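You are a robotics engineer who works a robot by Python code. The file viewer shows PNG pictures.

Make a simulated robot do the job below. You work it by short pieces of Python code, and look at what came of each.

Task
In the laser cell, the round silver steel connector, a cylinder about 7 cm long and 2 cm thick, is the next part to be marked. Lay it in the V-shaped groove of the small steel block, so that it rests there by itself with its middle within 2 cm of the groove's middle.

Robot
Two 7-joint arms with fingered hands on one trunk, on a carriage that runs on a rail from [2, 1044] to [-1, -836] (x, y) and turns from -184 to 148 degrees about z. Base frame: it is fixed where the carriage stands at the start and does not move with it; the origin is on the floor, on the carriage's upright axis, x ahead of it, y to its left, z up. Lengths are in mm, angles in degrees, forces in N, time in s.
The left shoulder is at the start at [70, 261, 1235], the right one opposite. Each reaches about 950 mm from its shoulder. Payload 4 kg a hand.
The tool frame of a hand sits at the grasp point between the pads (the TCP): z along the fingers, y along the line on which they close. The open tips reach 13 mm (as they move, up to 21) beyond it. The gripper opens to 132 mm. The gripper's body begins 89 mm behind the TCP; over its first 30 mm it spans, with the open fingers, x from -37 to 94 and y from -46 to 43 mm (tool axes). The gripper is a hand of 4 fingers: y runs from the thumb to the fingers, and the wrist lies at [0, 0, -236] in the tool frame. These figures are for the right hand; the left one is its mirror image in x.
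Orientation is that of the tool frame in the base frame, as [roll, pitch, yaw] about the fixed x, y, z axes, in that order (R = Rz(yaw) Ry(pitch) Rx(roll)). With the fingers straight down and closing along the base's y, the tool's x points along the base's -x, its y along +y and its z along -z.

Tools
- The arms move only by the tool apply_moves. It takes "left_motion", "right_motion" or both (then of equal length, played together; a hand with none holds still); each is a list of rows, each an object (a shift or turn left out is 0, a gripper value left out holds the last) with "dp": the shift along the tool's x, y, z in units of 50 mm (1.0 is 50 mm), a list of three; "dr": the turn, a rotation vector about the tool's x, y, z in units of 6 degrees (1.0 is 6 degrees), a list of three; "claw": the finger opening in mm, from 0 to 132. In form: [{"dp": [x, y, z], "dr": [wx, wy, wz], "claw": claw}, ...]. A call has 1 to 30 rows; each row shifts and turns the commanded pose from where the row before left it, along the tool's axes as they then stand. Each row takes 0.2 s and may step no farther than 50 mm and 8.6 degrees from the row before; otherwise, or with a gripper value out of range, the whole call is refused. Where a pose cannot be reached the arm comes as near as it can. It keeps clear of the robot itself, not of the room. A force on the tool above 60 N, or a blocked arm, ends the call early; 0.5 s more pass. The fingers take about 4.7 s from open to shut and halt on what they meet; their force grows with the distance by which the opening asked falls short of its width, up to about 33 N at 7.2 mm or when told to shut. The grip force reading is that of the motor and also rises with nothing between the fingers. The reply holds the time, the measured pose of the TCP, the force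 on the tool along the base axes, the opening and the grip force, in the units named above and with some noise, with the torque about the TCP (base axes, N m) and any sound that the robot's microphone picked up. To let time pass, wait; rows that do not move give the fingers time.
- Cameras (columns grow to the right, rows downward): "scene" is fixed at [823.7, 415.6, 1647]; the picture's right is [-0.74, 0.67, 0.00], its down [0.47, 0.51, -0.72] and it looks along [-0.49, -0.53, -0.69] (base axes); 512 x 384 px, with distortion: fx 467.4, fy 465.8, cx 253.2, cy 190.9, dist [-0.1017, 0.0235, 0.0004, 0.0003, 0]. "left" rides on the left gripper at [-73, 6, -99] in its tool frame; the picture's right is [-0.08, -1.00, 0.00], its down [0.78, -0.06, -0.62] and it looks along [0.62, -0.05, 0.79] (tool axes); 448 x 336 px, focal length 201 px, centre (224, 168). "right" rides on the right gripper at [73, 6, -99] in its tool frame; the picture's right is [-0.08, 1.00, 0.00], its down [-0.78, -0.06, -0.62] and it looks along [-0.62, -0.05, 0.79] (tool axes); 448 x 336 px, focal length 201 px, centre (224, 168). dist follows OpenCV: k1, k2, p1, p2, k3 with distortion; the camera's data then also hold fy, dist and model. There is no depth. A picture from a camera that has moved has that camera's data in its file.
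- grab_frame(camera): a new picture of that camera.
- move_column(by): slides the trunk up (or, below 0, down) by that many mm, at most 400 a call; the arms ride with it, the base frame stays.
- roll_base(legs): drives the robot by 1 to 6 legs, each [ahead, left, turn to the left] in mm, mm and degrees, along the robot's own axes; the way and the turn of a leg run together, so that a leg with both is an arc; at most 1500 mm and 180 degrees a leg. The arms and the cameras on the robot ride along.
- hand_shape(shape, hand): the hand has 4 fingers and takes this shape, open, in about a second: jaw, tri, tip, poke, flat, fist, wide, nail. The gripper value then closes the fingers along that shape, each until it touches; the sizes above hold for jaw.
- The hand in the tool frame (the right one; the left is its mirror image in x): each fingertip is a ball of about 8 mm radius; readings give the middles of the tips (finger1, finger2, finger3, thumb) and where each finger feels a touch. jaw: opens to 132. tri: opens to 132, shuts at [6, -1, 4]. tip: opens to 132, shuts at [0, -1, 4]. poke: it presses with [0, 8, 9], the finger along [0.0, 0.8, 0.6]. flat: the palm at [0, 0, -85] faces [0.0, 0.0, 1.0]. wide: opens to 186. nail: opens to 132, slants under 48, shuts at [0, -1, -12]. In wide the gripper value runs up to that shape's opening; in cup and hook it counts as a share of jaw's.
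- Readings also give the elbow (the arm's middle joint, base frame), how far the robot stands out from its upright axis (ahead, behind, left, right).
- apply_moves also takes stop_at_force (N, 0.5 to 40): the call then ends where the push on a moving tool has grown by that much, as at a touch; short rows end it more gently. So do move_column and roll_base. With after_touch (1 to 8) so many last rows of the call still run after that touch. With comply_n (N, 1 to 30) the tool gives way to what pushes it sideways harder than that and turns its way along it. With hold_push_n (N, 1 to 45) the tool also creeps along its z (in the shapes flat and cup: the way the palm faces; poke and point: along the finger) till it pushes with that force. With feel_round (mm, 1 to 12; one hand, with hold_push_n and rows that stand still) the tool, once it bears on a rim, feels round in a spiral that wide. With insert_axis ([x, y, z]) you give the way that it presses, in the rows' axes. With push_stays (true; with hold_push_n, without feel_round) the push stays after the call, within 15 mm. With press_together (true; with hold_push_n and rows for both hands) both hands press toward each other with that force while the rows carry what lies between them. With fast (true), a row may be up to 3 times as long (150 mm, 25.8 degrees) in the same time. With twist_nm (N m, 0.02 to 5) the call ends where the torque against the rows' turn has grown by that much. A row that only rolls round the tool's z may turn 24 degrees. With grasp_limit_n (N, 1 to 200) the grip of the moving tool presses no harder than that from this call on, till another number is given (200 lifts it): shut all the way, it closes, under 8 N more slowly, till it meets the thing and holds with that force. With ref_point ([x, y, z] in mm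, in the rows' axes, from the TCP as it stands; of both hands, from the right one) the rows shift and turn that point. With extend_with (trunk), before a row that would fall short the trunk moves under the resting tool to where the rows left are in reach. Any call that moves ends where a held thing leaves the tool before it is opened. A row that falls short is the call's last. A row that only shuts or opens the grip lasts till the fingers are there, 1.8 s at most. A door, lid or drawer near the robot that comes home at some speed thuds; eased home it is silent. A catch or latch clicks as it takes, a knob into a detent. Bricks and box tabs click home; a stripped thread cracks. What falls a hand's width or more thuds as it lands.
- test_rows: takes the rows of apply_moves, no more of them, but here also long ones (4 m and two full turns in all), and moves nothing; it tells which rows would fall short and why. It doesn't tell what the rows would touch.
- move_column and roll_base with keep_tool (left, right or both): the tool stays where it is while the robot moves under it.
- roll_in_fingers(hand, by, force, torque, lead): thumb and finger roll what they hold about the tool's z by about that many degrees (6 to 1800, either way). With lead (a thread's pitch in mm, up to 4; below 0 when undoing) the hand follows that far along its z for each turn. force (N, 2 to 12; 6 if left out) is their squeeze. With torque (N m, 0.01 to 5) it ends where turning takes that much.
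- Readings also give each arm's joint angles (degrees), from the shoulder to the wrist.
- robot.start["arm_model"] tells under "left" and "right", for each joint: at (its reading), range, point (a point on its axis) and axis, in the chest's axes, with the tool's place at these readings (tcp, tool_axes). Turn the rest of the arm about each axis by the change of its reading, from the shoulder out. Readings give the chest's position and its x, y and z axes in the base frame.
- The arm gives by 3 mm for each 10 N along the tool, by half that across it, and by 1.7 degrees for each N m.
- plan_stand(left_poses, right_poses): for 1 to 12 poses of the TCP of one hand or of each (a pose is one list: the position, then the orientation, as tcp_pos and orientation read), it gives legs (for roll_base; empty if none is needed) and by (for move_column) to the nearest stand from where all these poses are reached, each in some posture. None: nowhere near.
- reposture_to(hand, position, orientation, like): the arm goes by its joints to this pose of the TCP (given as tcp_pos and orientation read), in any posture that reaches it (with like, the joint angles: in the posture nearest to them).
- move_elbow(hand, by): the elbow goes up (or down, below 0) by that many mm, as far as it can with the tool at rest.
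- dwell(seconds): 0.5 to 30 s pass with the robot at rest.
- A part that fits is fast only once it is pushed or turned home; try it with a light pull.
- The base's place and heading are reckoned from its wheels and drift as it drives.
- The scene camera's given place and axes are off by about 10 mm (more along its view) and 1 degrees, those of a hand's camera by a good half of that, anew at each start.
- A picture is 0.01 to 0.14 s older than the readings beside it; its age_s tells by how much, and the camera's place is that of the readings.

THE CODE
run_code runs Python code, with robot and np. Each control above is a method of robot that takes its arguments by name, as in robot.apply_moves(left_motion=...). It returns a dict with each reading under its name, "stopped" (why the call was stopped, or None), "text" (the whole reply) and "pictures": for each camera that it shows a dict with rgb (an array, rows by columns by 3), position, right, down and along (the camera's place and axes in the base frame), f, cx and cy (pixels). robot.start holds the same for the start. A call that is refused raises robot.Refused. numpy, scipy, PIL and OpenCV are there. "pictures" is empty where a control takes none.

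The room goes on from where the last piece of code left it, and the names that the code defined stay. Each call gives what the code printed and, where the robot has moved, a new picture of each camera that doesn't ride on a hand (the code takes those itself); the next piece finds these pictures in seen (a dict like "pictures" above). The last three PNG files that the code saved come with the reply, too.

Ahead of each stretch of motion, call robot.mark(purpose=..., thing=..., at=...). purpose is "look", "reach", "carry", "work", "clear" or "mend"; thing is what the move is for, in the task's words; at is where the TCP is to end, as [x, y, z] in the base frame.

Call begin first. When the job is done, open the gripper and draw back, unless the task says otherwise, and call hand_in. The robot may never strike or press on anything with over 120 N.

Request:
begin()

```text
The code runs in /workdir/runs/start0.
t: 0.0
left_tcp_pos: [349.8, 261.6, 1129.7]
left_orientation: [-180.0, 0.1, -179.9]
left_wrist_force: [-1.0, -0.2, 0.2]
left_torque: [-0.03, 0.0, 0.01]
left_width: 131.9
left_finger_force: 0.1
left_shape: jaw
left_fingertips: [[-23.0, 73.5, 5.3], [-0.1, 73.3, 4.5], [22.4, 74.4, 5.7], [0.0, -75.8, 3.4]]
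left_joint angles: [-19.5, 131.5, 28.9, 129.8, -56.8, 68.7, -38.8]
left_elbow: [181.8, 528.1, 1469.6]
right_tcp_pos: [391.3, -286.4, 1229.4]
right_orientation: [179.9, 0.1, 179.8]
right_wrist_force: [0.1, -0.2, -0.4]
right_torque: [-0.01, 0.0, 0.0]
right_width: 132.0
right_finger_force: 0.0
right_shape: jaw
right_fingertips: [[22.9, 74.2, 4.4], [-0.3, 74.2, 4.6], [-22.8, 74.3, 5.2], [0.2, -75.4, 3.3]]
right_joint angles: [-7.0, 139.6, 19.5, 115.5, -41.8, 76.3, 121.6]
right_elbow: [135.8, -494.5, 1519.8]
trunk travel left (down, up): [-713.0, 227.0]
robot x, y, heading: [0.9, 4.5, -0.1]
stands out: [474.0, 218.0, 1255.0, 1046.0]
chest position: [-0.0, -0.0, 1236.1]
chest axes: [[1.0, 0.0, 0.0], [0.0, 1.0, 0.0], [0.0, 0.0, 1.0]]
at 0 s; pictures: scene
```

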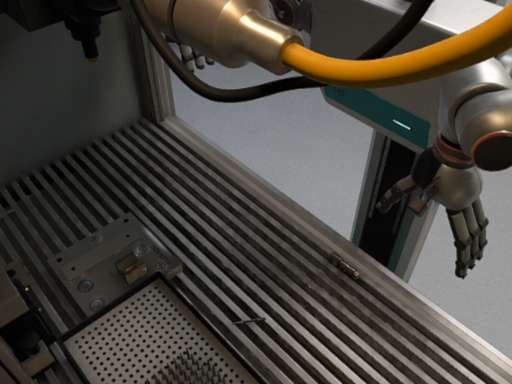

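```python
from PIL import Image
import json
print(robot.start.keys())
print(robot.start['arm_model'])
P={}
for c in ['scene','left','right']:
    r=robot.grab_frame(camera=c)
    p=r['pictures'][c]; P[c]=p
    print(c,{k:v for k,v in p.items() if k!='rgb'})
    im=Image.fromarray(p['rgb']); im.resize((im.width*3,im.height*3),Image.BICUBIC).save(c+'.png')
```

```text
dict_keys(['stopped', 'text', 't', 'left_tcp_pos', 'left_orientation', 'left_wrist_force', 'left_torque', 'left_width', 'left_finger_force', 'left_shape', 'left_fingertips', 'left_joint angles', 'left_elbow', 'right_tcp_pos', 'right_orientation', 'right_wrist_force', 'right_torque', 'right_width', 'right_finger_force', 'right_shape', 'right_fingertips', 'right_joint angles', 'right_elbow', 'trunk travel left (down, up)', 'robot x, y, heading', 'stands out', 'chest position', 'chest axes', 'pictures', 'arm_model'])
{'left': {'at': [-19.49, 131.48, 28.91, 129.8, -56.78, 68.75, -38.79], 'range': [[-66.0, 170.0], [-23.0, 147.0], [-147.0, 147.0], [2.0, 144.0], [-164.0, 164.0], [-115.0, 115.0], [-172.0, 172.0]], 'point': [[70.0, 187.9, 0.0], [70.0, 261.0, 0.0], [94.7, 344.7, 69.8], [182.0, 530.1, 234.2], [268.2, 465.0, 212.0], [349.3, 261.3, 130.6], [349.3, 261.3, 75.6]], 'axis': [[0.0, -1.0, 0.0], [0.9427, 0.0, -0.3336], [-0.221, -0.7492, -0.6244], [0.2369, 0.5799, -0.7795], [-0.5853, 0.7256, 0.3618], [0.7785, 0.6277, 0.0007], [-0.001, 0.0001, 1.0]], 'slides': [False, False, False, False, False, False, False], 'tcp': [349.5, 261.3, -105.7], 'tool_axes': [[-1.0, -0.0015, -0.001], [-0.0015, 1.0, -0.0001], [0.001, -0.0001, -1.0]]}, 'right': {'at': [-6.97, 139.58, 19.45, 115.48, -41.78, 76.27, 121.61], 'range': [[-66.0, 170.0], [-23.0, 147.0], [-147.0, 147.0], [2.0, 144.0], [-164.0, 164.0], [-115.0, 115.0], [-172.0,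 172.0]], 'point': [[70.0, -188.0, 0.0], [70.0, -261.1, 0.0], [80.3, -333.5, 84.5], [134.6, -494.7, 284.7], [237.8, -455.9, 282.6], [390.2, -286.6, 229.8], [390.3, -286.6, 174.8]], 'axis': [[0.0, -1.0, 0.0], [-0.9926, 0.0, 0.1213], [0.0924, -0.6484, 0.7557], [-0.2564, 0.7179, 0.6472], [0.8288, 0.5078, -0.2349], [-0.5225, 0.8526, -0.0005], [0.0024, 0.0009, -1.0]], 'slides': [False, False, False, False, False, False, False], 'tcp': [390.7, -286.4, -6.6], 'tool_axes': [[-1.0, 0.0018, -0.0024], [0.0018, 1.0, 0.0009], [0.0024, 0.0009, -1.0]]}}
scene {'position': array([ 823.7,  415.6, 1647. ]), 'right': array([-0.7392,  0.6735,  0.    ]), 'down': array([ 0.4669,  0.5124, -0.7207]), 'along': array([-0.4854, -0.5327, -0.6933]), 'f': 467.4, 'cx': 253.2, 'cy': 190.9, 'fy': 465.8, 'dist': array([-0.1017,  0.0235,  0.0004,  0.0003,  0.    ]), 'model': 'radial', 'age_s': 0.089}
left {'position': array([ 422.1,  268.6, 1229.4]), 'right': array([ 0.079 , -0.9969, -0.0012]), 'down': array([-0.7863, -0.063 ,  0.6146]), 'along': array([-0.6128, -0.0477, -0.7888]), 'f': 200.9, 'cx': 224.0, 'cy': 168.0, 'age_s': 0.037}
right {'position': array([ 315.6, -280.9, 1326.3]), 'right': array([0.0805, 0.9968, 0.0022]), 'down': array([ 0.783 , -0.0646,  0.6187]), 'along': array([ 0.6169, -0.048 , -0.7856]), 'f': 200.9, 'cx': 224.0, 'cy': 168.0, 'age_s': 0.026}
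at 0 s; pictures: scene.png, left.png, right.png
```

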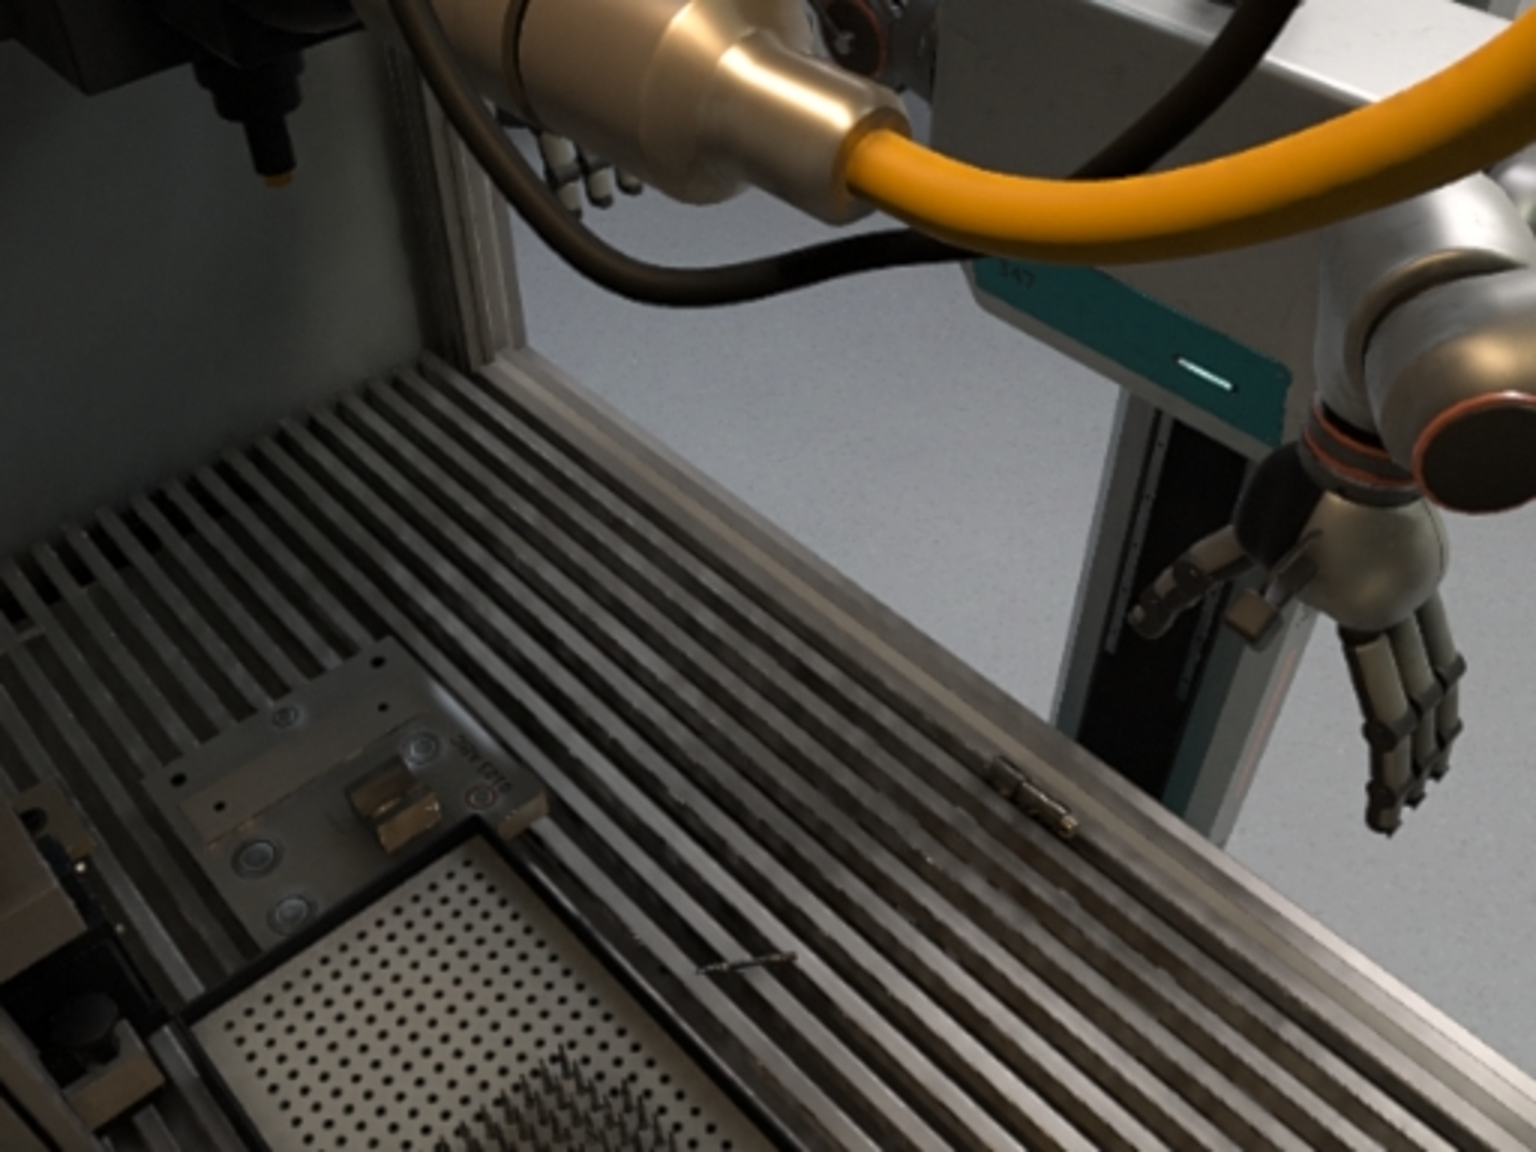

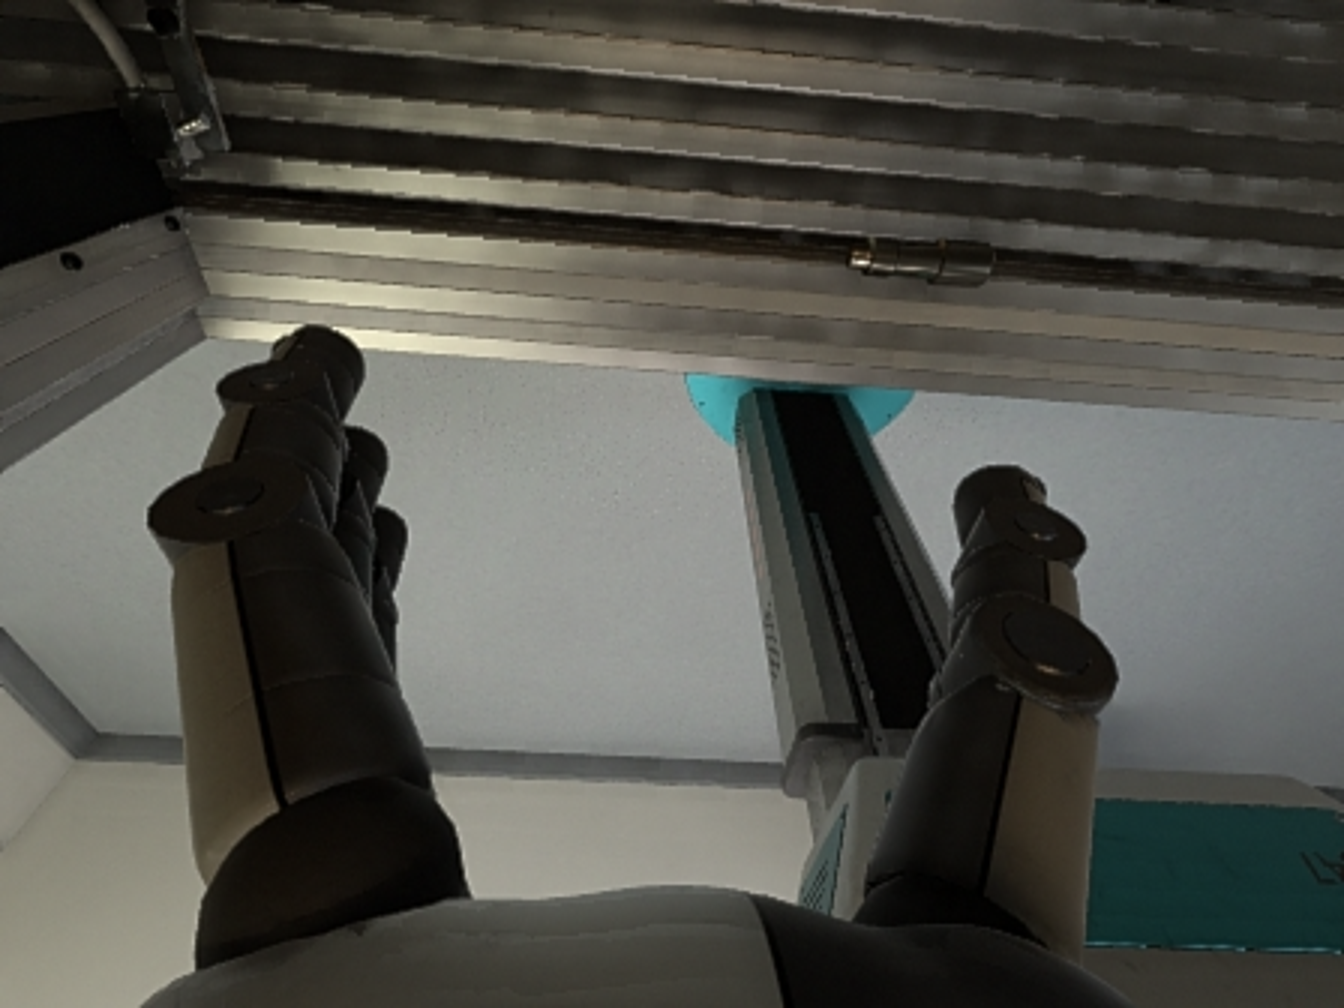

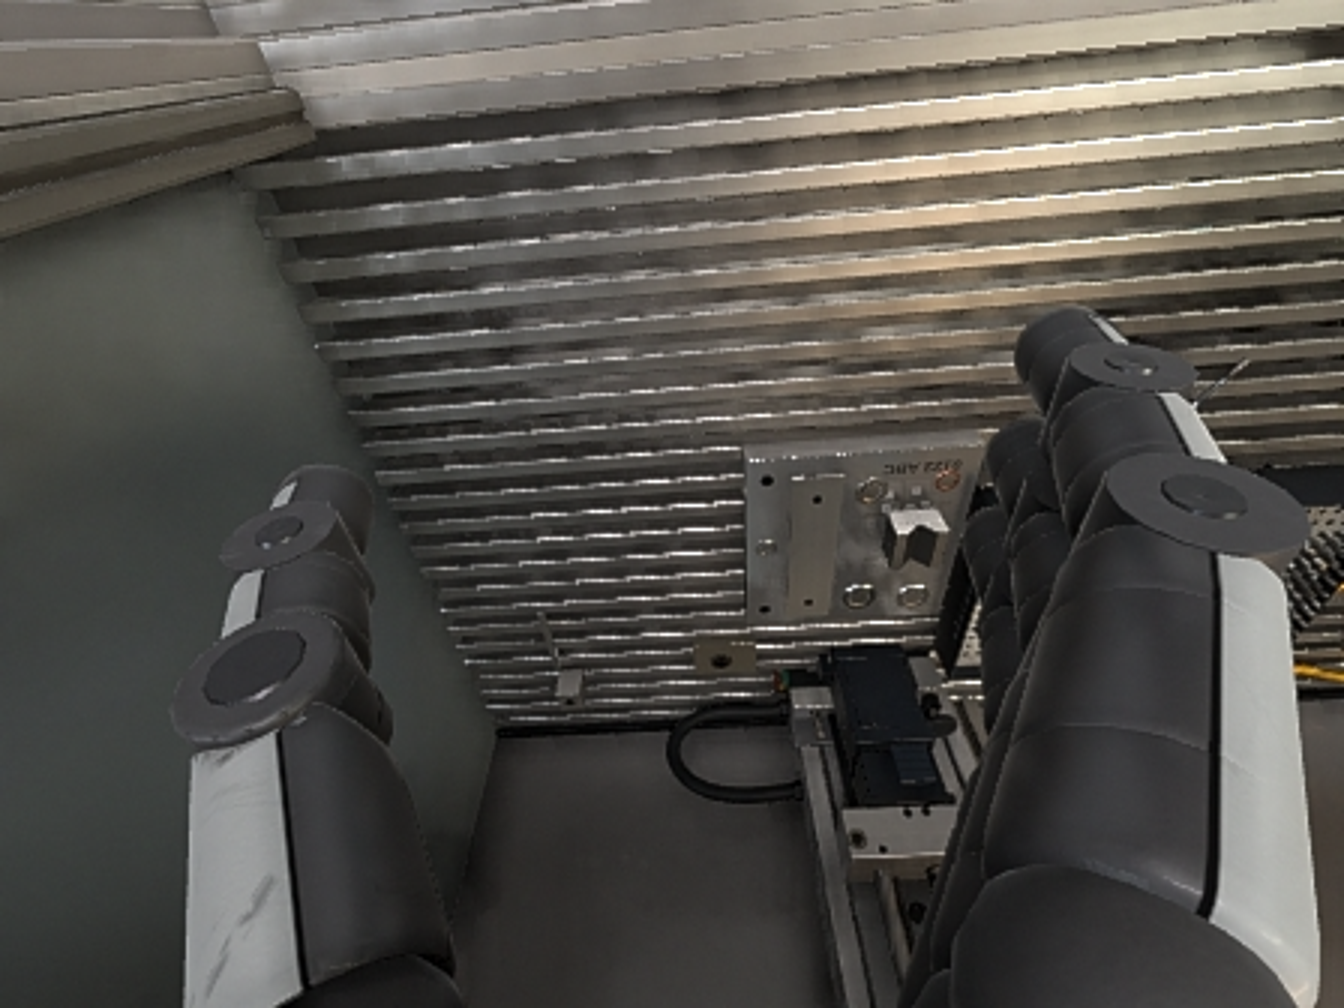

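```python
import cv2
from scipy.spatial.transform import Rotation as Rot
def grab(c,n=6):
    ims=[]
    for i in range(n):
        r=robot.grab_frame(camera=c); p=r['pictures'][c]; ims.append(p['rgb'].astype(float))
    p=dict(p); p['rgb']=np.mean(ims,0); return p
def ray(p,u,v):
    fy=p.get('fy',p['f'])
    if 'dist' in p:
        K=np.array([[p['f'],0,p['cx']],[0,fy,p['cy']],[0,0,1]])
        x,y=cv2.undistortPoints(np.array([[[u,v]]],float),K,np.array(p['dist']))[0,0]
    else: x,y=(u-p['cx'])/p['f'],(v-p['cy'])/fy
    d=p['right']*x+p['down']*y+p['along']; return np.array(p['position']),d/np.linalg.norm(d)
def proj(p,X):
    d=np.array(X,float)-p['position']; x,y=d@p['right']/(d@p['along']),d@p['down']/(d@p['along'])
    if 'dist' in p:
        k1,k2,p1,p2,k3=p['dist']; r2=x*x+y*y; f=1+k1*r2+k2*r2*r2
        x,y=x*f+2*p1*x*y+p2*(r2+2*x*x),y*f+p1*(r2+2*y*y)+2*p2*x*y
    return np.array([p['cx']+p['f']*x,p['cy']+p.get('fy',p['f'])*y])
def tri(*rs):
    A=np.zeros((3,3));b=np.zeros(3)
    for o,d in rs:
        M=np.eye(3)-np.outer(d,d);A+=M;b+=M@o
    X=np.linalg.solve(A,b)
    return X.round(1),[round(float(np.linalg.norm(np.cross(X-o,d))),1) for o,d in rs]
def onz(p,u,v,z):
    o,d=ray(p,u,v); return (o+d*(z-o[2])/d[2]).round(1)
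from PIL import ImageDraw
def crop(p,box,s,name,g=0.7,step=10):
    a=np.clip(p['rgb']/255.,0,1)**g*255
    im=Image.fromarray(a.astype(np.uint8)).crop(box); im=im.resize((im.width*s,im.height*s),Image.BICUBIC)
    d=ImageDraw.Draw(im)
    for u in range((box[0]//step+1)*step,box[2],step):
        x=(u-box[0]+.5)*s; d.line([x,0,x,8],fill='yellow'); d.text((x+2,8),str(u),fill='yellow')
    for v in range((box[1]//step+1)*step,box[3],step):
        y=(v-box[1]+.5)*s; d.line([0,y,8,y],fill='yellow'); d.text((10,y-5),str(v),fill='yellow')
    im.save(name)
P={c:grab(c) for c in ['scene','left','right']}
crop(P['scene'],(90,225,190,305),12,'a.png')
crop(P['scene'],(310,235,380,295),15,'b.png')
crop(P['right'],(240,135,340,215),12,'c.png')
```

```text
at 0 s; pictures: a.png, b.png, c.png
```

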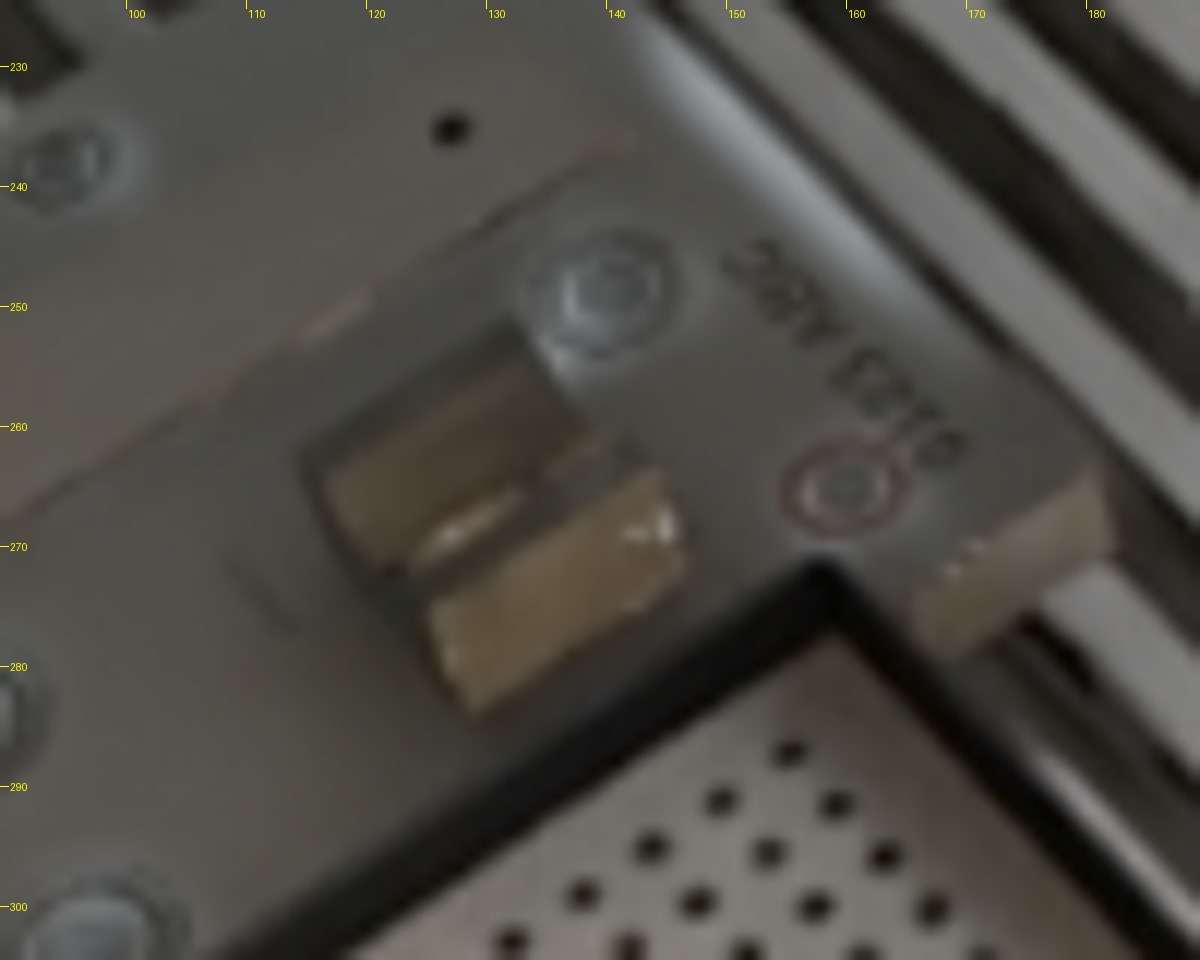

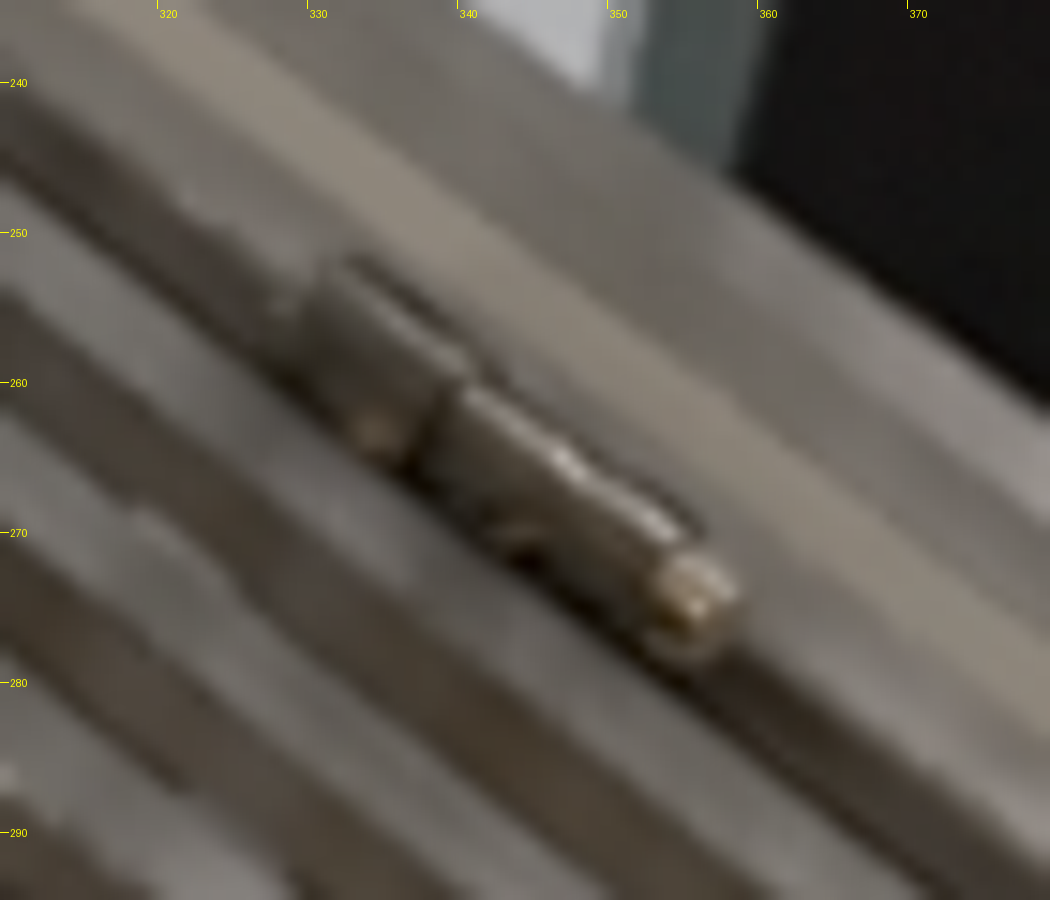

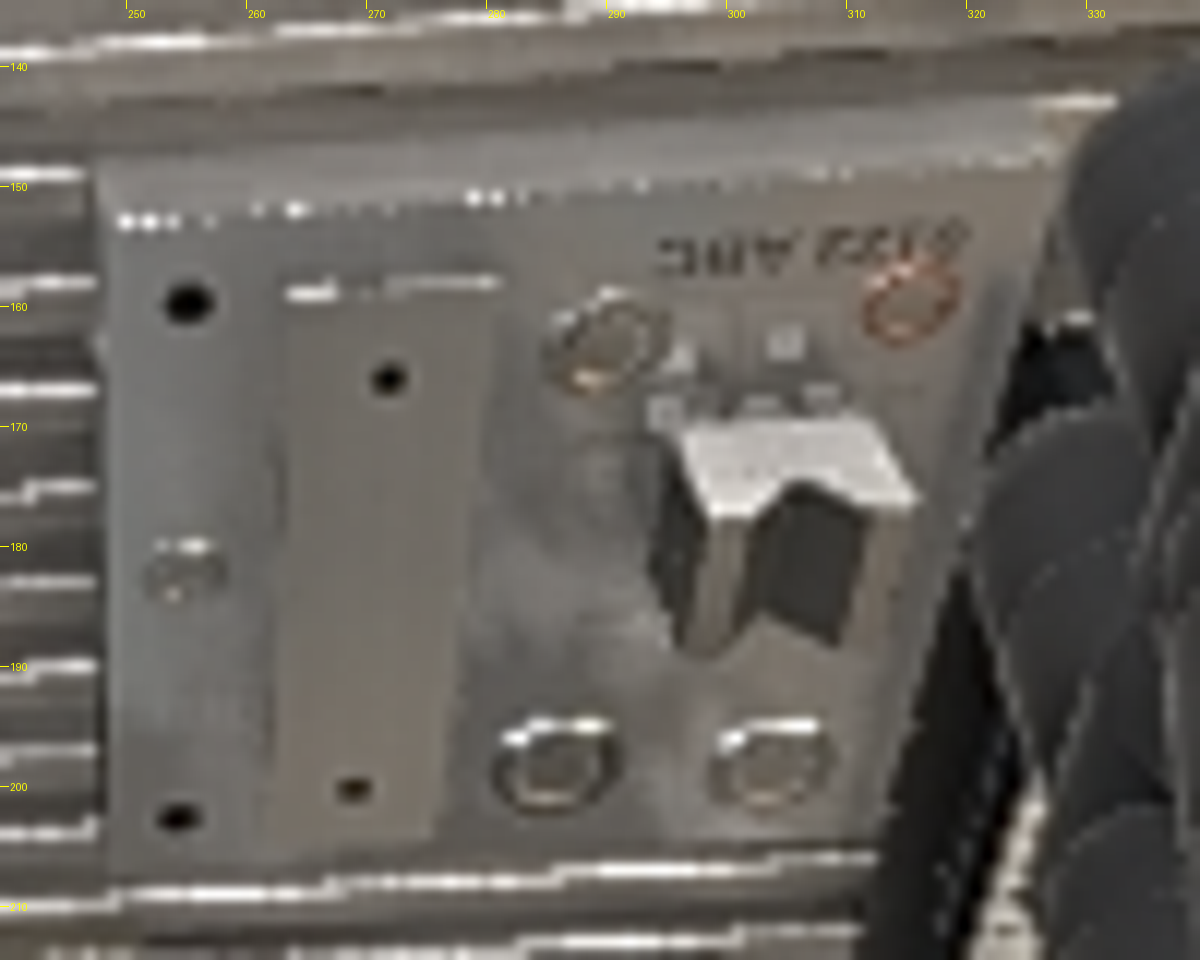

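```python
S,L,Rr=P['scene'],P['left'],P['right']
crop(L,(270,62,345,112),15,'a.png')
crop(S,(35,200,195,325),8,'b.png')
pairs={'hole strip near':((127,235.2),(271.8,166)),'hole strip far':((72.8,268.4),(268.9,200.2)),
'hole near':((125.4,220.3),(255.1,159.7)),'hole far':((59,259.3),(254.3,202.6)),'red':((160,265),(315.3,159.6)),
'bolt':((140,248.7),(290,163.2)),'bolt2':((85,286),(285.7,198.4)),'bolt3':((97.3,304),(303.7,198)),
'top -y near':((131.8,250.8),(298.5,177.7)),'top -y far':((114.3,262),(296.2,189)),'top +y near':((144.3,263.3),(316,176.5)),'top +y far':((125,275),(312.5,188)),
'bot +y near':((147,271.5),(311.8,169.3))}
for k,(a,b) in pairs.items(): print(k,tri(ray(S,*a),ray(Rr,*b)))
print('tip',tri(ray(S,356,274.5),ray(L,283,86)))
print('end',tri(ray(S,331,256),ray(L,331,87.5)))
```

```text
hole strip near (array([ 607.8, -190.9,  955.9]), [2.0, 2.0])
hole strip far (array([ 726.3, -190.6,  953.9]), [1.9, 1.9])
hole near (array([ 588.3, -229.7,  953.6]), [1.9, 1.9])
hole far (array([ 735.7, -229.7,  951.5]), [1.5, 1.5])
red (array([600.1, -90.7, 951.4]), [3.0, 3.0])
bolt (array([ 606.1, -148.1,  951.8]), [2.2, 2.2])
bolt2 (array([ 727.7, -144.1,  949. ]), [2.5, 2.5])
bolt3 (array([729.9, -95.5, 949. ]), [2.8, 2.8])
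top -y near (array([ 628.7, -132.9,  978.4]), [2.4, 2.4])
top -y far (array([ 665.9, -132.7,  977.3]), [2.3, 2.3])
top +y near (array([627.7, -93.3, 978.5]), [3.0, 3.0])
top +y far (array([666.3, -94.3, 977.3]), [1.8, 1.8])
bot +y near (array([627. , -93.9, 952.7]), [3.3, 3.3])
tip (array([352.7, 180. , 959.5]), [6.7, 6.7])
end (array([353.2, 117.4, 955.7]), [4.5, 4.5])
at 0 s; pictures: a.png, b.png
```

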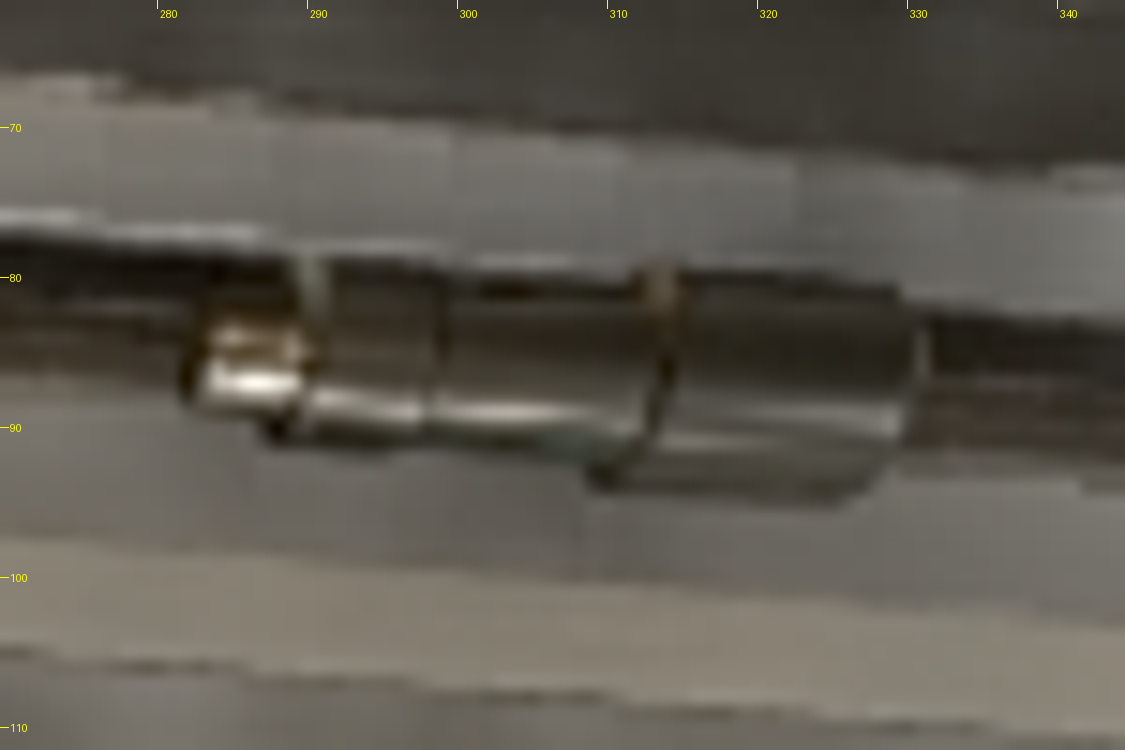

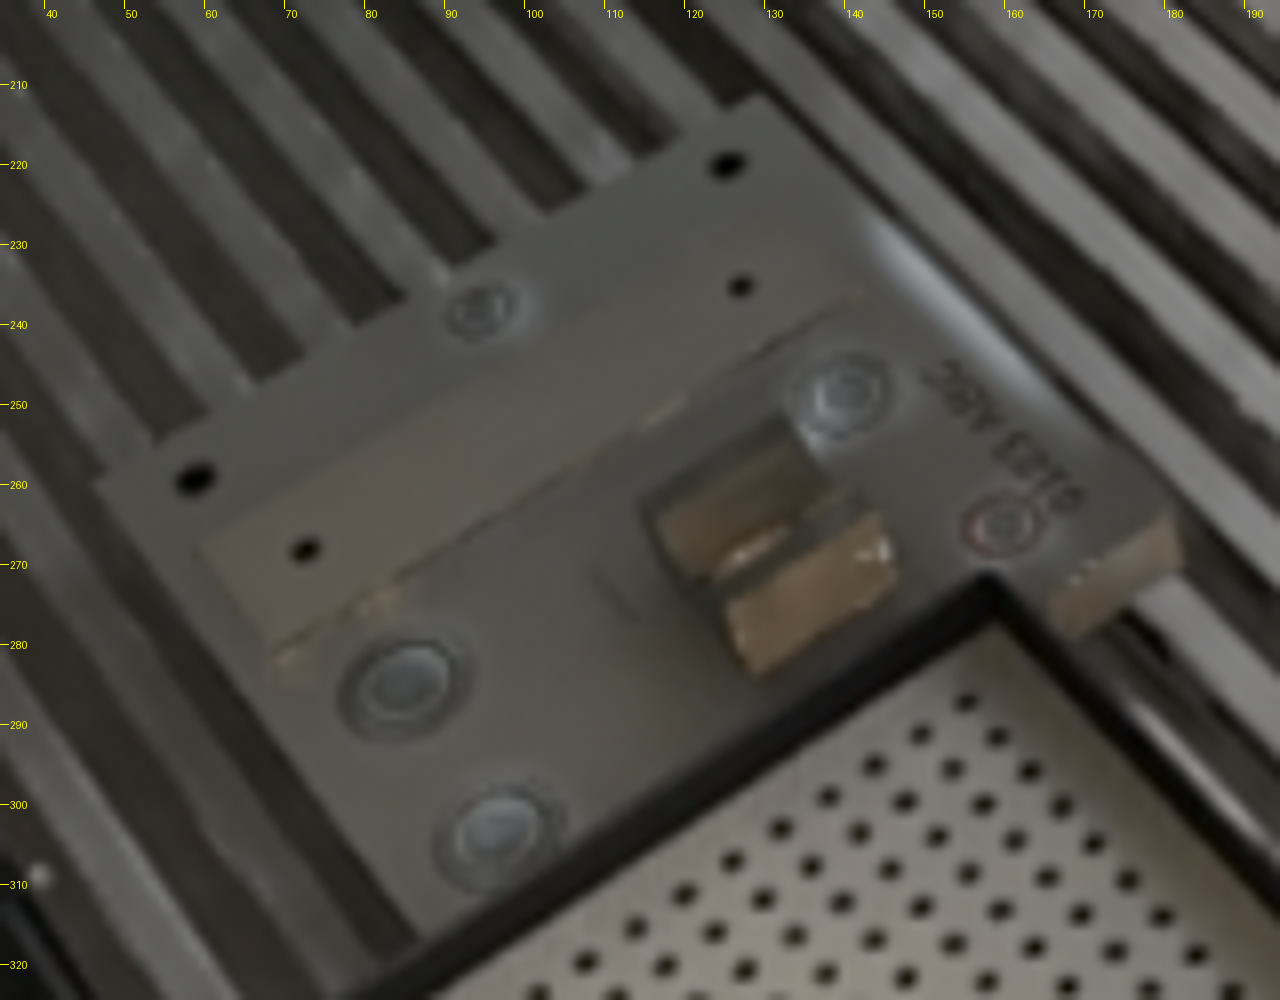

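```python
for nm,kw in [('L pick 90',dict(left_poses=[[353,149,950,180,0,90]])),('L pick -90',dict(left_poses=[[353,149,950,180,0,-90]])),
  ('L place 180',dict(left_poses=[[647,-113,990,180,0,180],[647,-113,1050,180,0,180]])),('L place 0',dict(left_poses=[[647,-113,990,180,0,0],[647,-113,1050,180,0,0]])),
  ('R pick',dict(right_poses=[[353,149,950,180,0,-90]])),('R place',dict(right_poses=[[647,-113,990,180,0,180]]))]:
    print(nm,robot.plan_stand(**kw)['text'])
crop(S,(0,0,512,384),3,'a.png',g=0.5,step=20)
crop(L,(0,0,448,336),3,'b.png',g=0.5,step=20)
crop(Rr,(0,0,448,336),3,'c.png',g=0.6,step=20)
```

```text
L pick 90 legs: []
by: 0.0
L pick -90 legs: []
by: 0.0
L place 180 legs: [[0.0, 0.0, -30.0]]
by: 0.0
L place 0 legs: [[0.0, 0.0, -30.0]]
by: 0.0
R pick legs: []
by: -100.0
R place legs: [[0.0, 0.0, 15.0]]
by: 0.0
at 0 s; pictures: scene, a.png, b.png, c.png
```

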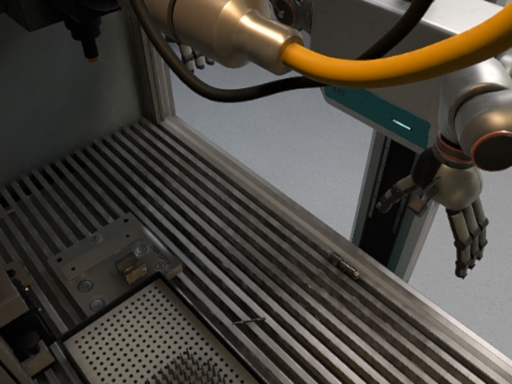

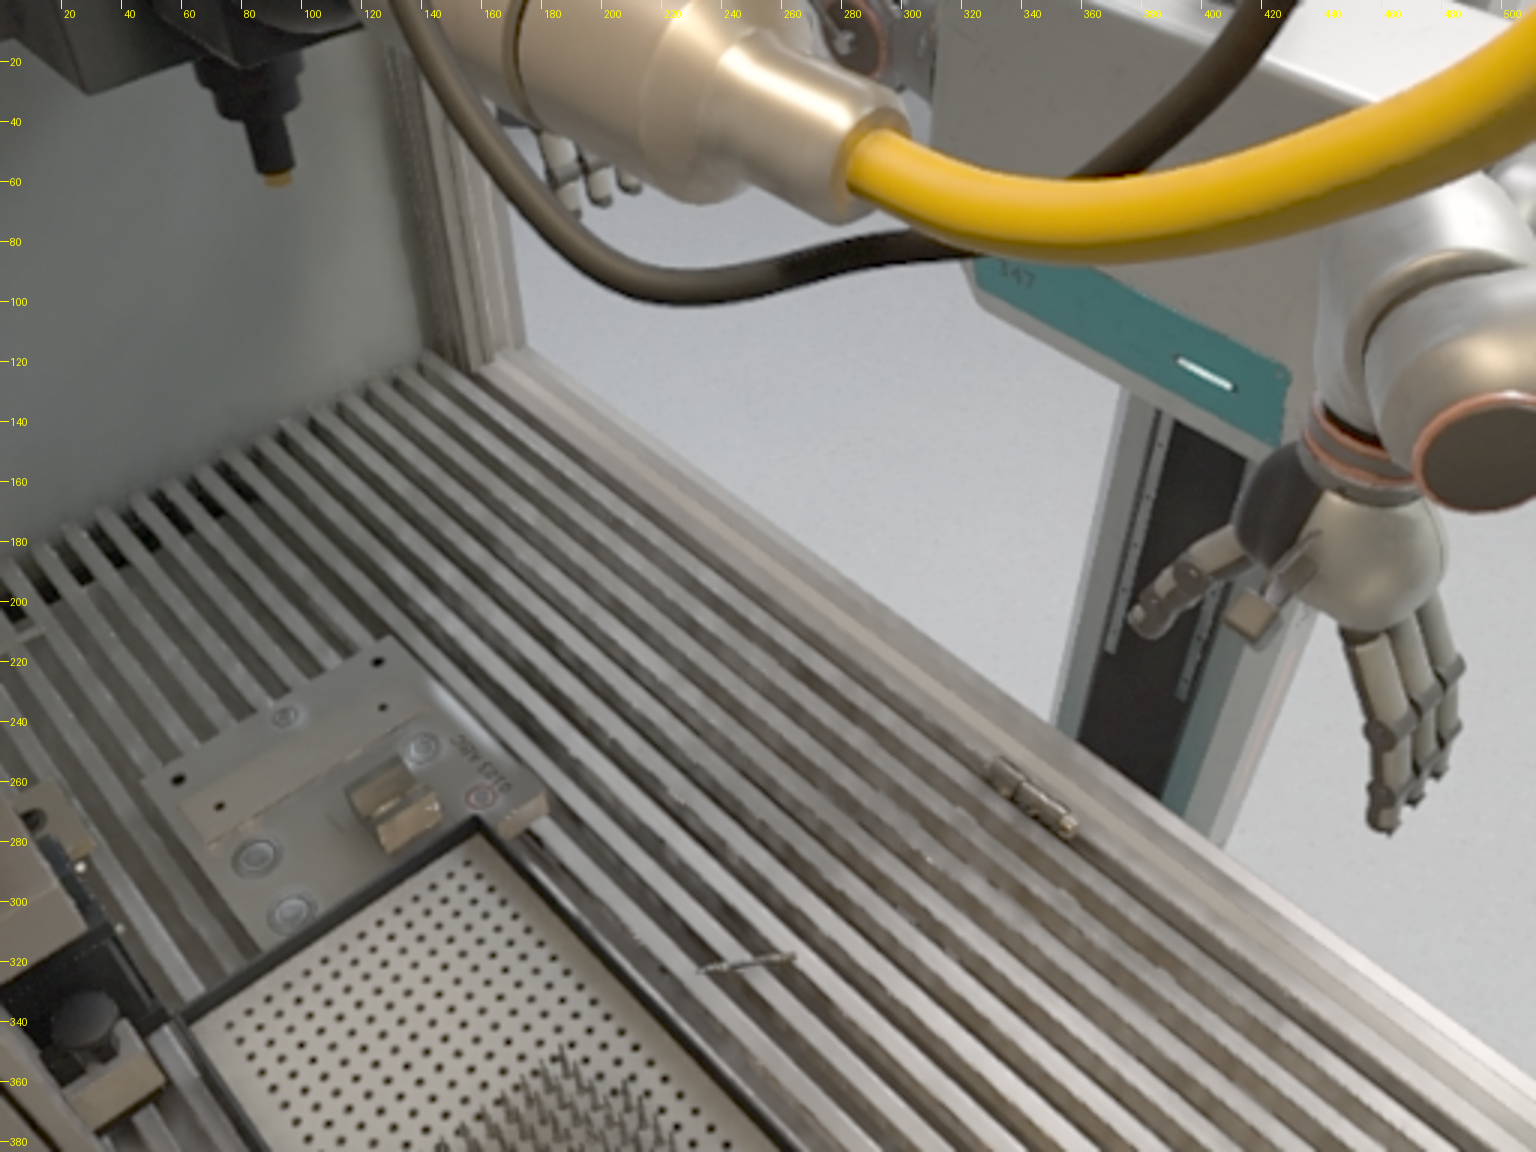

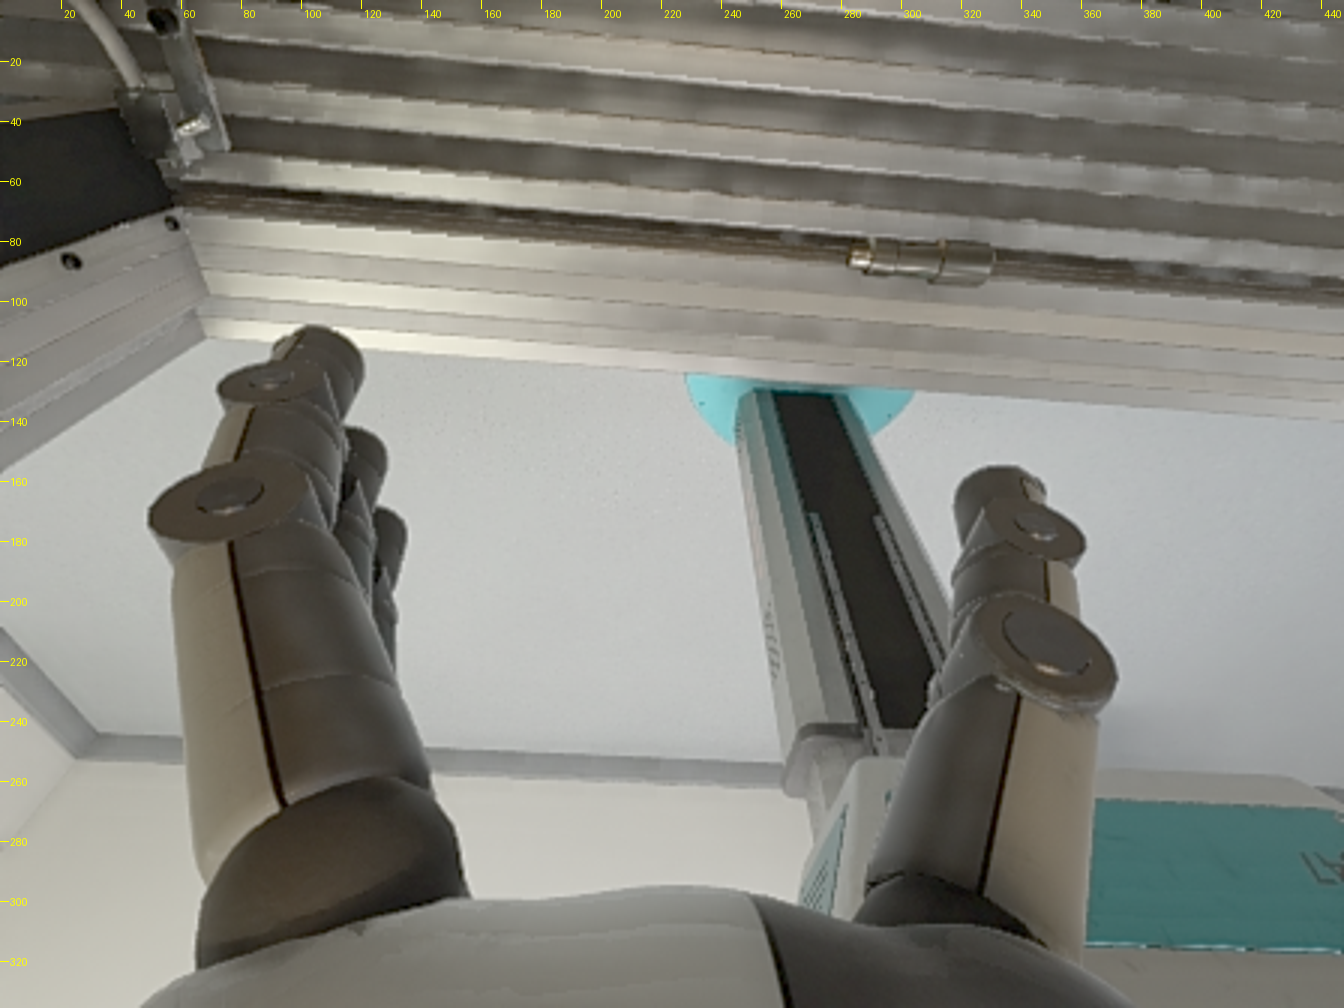

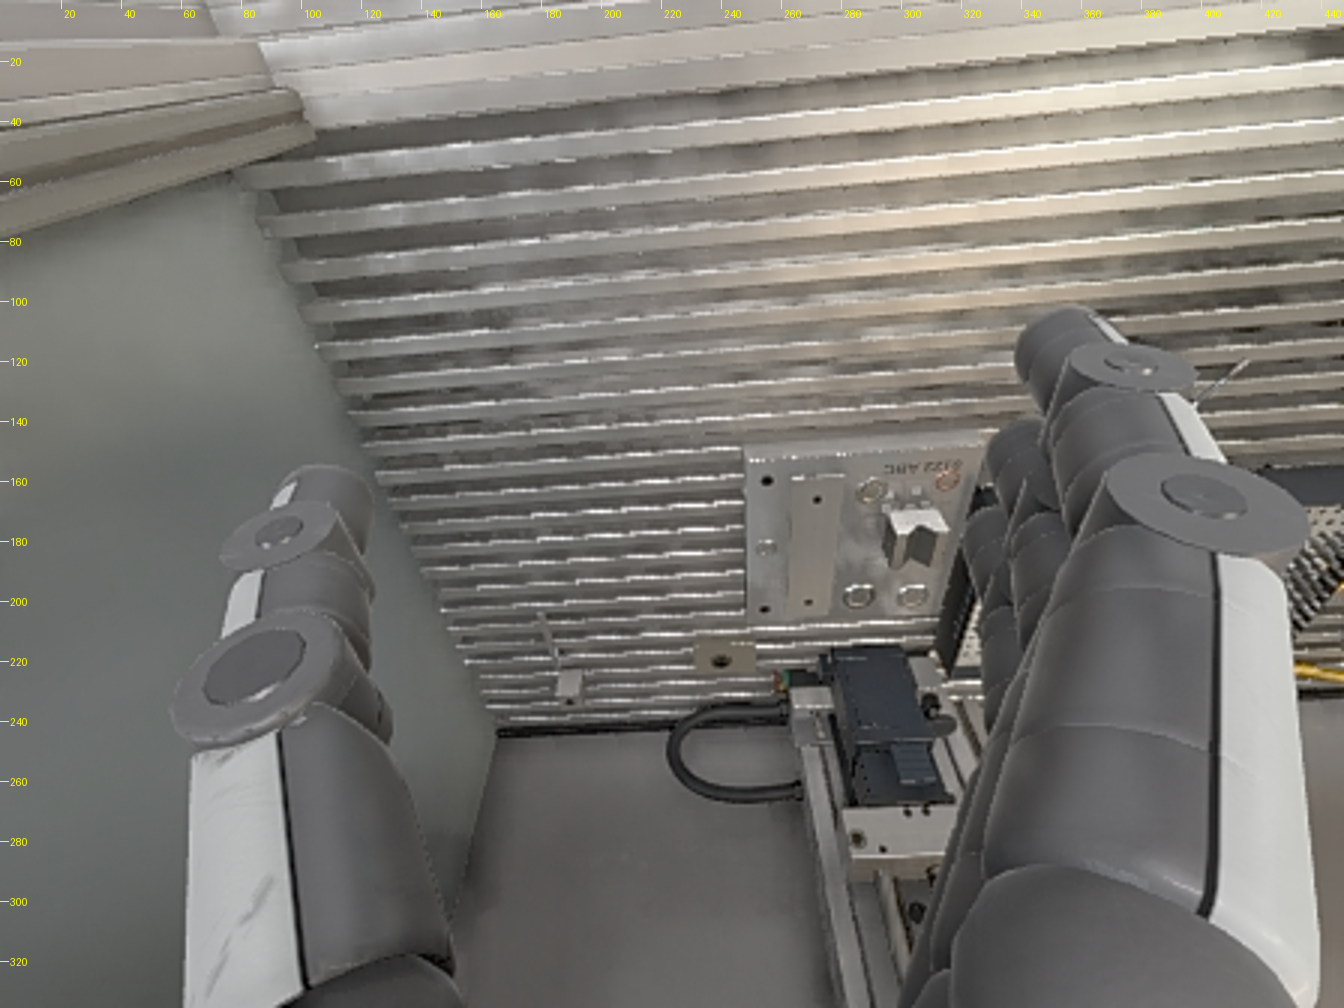

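```python
def RR(o): return Rot.from_euler('xyz',o,degrees=True)
def rows_from(p0,R0,poses,claws=None):
    rows=[];p=np.array(p0,float);R=R0
    for i,(q,Q) in enumerate(poses):
        row={'dp':list(map(float,R.inv().apply(np.array(q,float)-p)/50)),'dr':list(map(float,np.degrees((R.inv()*Q).as_rotvec())/6))}
        if claws is not None and claws[i] is not None: row['claw']=float(claws[i])
        rows.append(row);p=np.array(q,float);R=Q
    return rows
st=robot.start
pL,RL=st['left_tcp_pos'],RR(st['left_orientation']); pR,RRt=st['right_tcp_pos'],RR(st['right_orientation'])
for yp,yq in [(90,180),(90,0),(-90,180),(-90,0)]:
    ps=[([353,149,1020],RR([180,0,yp])),([353,149,950],RR([180,0,yp])),([353,149,1050],RR([180,0,yp])),([600,-80,1050],RR([180,0,yq])),([647,-113,1030],RR([180,0,yq])),([647,-113,990],RR([180,0,yq]))]
    print('L',yp,yq,robot.test_rows(left_motion=rows_from(pL,RL,ps))['text'])
ps=[([647,-113,1050],RR([180,0,180])),([647,-113,990],RR([180,0,180]))]
print('R',robot.test_rows(right_motion=rows_from(pR,RRt,ps))['text'])
print('post R',tri(ray(S,158,123),ray(Rr,104,44)),onz(Rr,72,12,935),onz(S,175,116,935))
print('post L',onz(L,68,112,940),onz(L,60,70,940),onz(L,40,35,940))
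print('pin',tri(ray(S,264,319),ray(Rr,416,120.5)))
for z in (960,980,1000): print('tray',z,onz(S,158,271,z),onz(S,58,340,z),proj(Rr,onz(S,158,271,z)),proj(Rr,onz(S,58,340,z)),proj(Rr,onz(S,240,361,z)))
```

```text
L 90 180 left hand would fall short: row 2, 4, 5, 6 (row 2: joint 1, 2 at its end (1 is at the shoulder); short by 9.0 mm and 0.0 degrees; another posture of the arm reaches the last pose; with extend_with the robot looks for a place from which the rows are in reach)
left fingertips at the last pose, as now bent (base frame): [[669.0, -39.0, 985.0], [646.0, -39.0, 985.0], [623.0, -39.0, 985.0], [646.0, -189.0, 986.0]]
L 90 0 left hand would fall short: row 2, 4, 5, 6 (row 2: joint 1, 2 at its end (1 is at the shoulder); short by 9.0 mm and 0.0 degrees; another posture of the arm reaches the last pose; with extend_with the robot looks for a place from which the rows are in reach)
left fingertips at the last pose, as now bent (base frame): [[623.0, -187.0, 985.0], [646.0, -187.0, 985.0], [669.0, -187.0, 985.0], [646.0, -37.0, 986.0]]
L -90 180 left hand would fall short: row 2, 4, 5, 6 (row 2: joint 1, 2 at its end (1 is at the shoulder); short by 9.0 mm and 0.0 degrees; another posture of the arm reaches the last pose; with extend_with the robot looks for a place from which the rows are in reach)
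left fingertips at the last pose, as now bent (base frame): [[669.0, -39.0, 985.0], [646.0, -39.0, 985.0], [623.0, -39.0, 985.0], [646.0, -189.0, 986.0]]
L -90 0 left hand would fall short: row 2, 4, 5, 6 (row 2: joint 1, 2 at its end (1 is at the shoulder); short by 9.0 mm and 0.0 degrees; another posture of the arm reaches the last pose; with extend_with the robot looks for a place from which the rows are in reach)
left fingertips at the last pose, as now bent (base frame): [[623.0, -187.0, 985.0], [646.0, -187.0, 985.0], [669.0, -187.0, 985.0], [646.0, -37.0, 986.0]]
R right hand would fall short: row 1, 2 (row 1: joint 1, 2 at its end (1 is at the shoulder); short by 113.0 mm and 0.0 degrees; another posture of the arm reaches the last pose; with extend_with the robot looks for a place from which the rows are in reach)
right fingertips at the last pose, as now bent (base frame): [[623.0, -39.0, 984.0], [646.0, -39.0, 985.0], [669.0, -39.0, 985.0], [646.0, -188.0, 986.0]]
post R (array([ 343. , -477.3,  944.5]), [0.8, 0.8]) [ 299.5 -513.   935. ] [ 284.8 -484.3  935. ]
post L [284.8 493.1 940. ] [343.9 480.6 940. ] [382.2 488.3 940. ]
pin (array([528.4, 112.8, 931.4]), [4.4, 4.4])
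tray 960 [611.4 -73.3 960. ] [813.3 -66.8 960. ] [324.36356507 164.32079979] [310.84427283 219.29340415] [428.26521043 158.93944536]
tray 980 [617.5 -59.  980. ] [813.6 -52.8 980. ] [333.83379436 171.49931367] [318.27682888 224.89294051] [437.65364077 166.30828759]
tray 1000 [ 623.7  -44.8 1000. ] [ 813.9  -38.7 1000. ] [343.79354245 179.13228631] [326.18267747 230.81924667] [447.63286053 174.09907036]
at 0 s; pictures: scene
```

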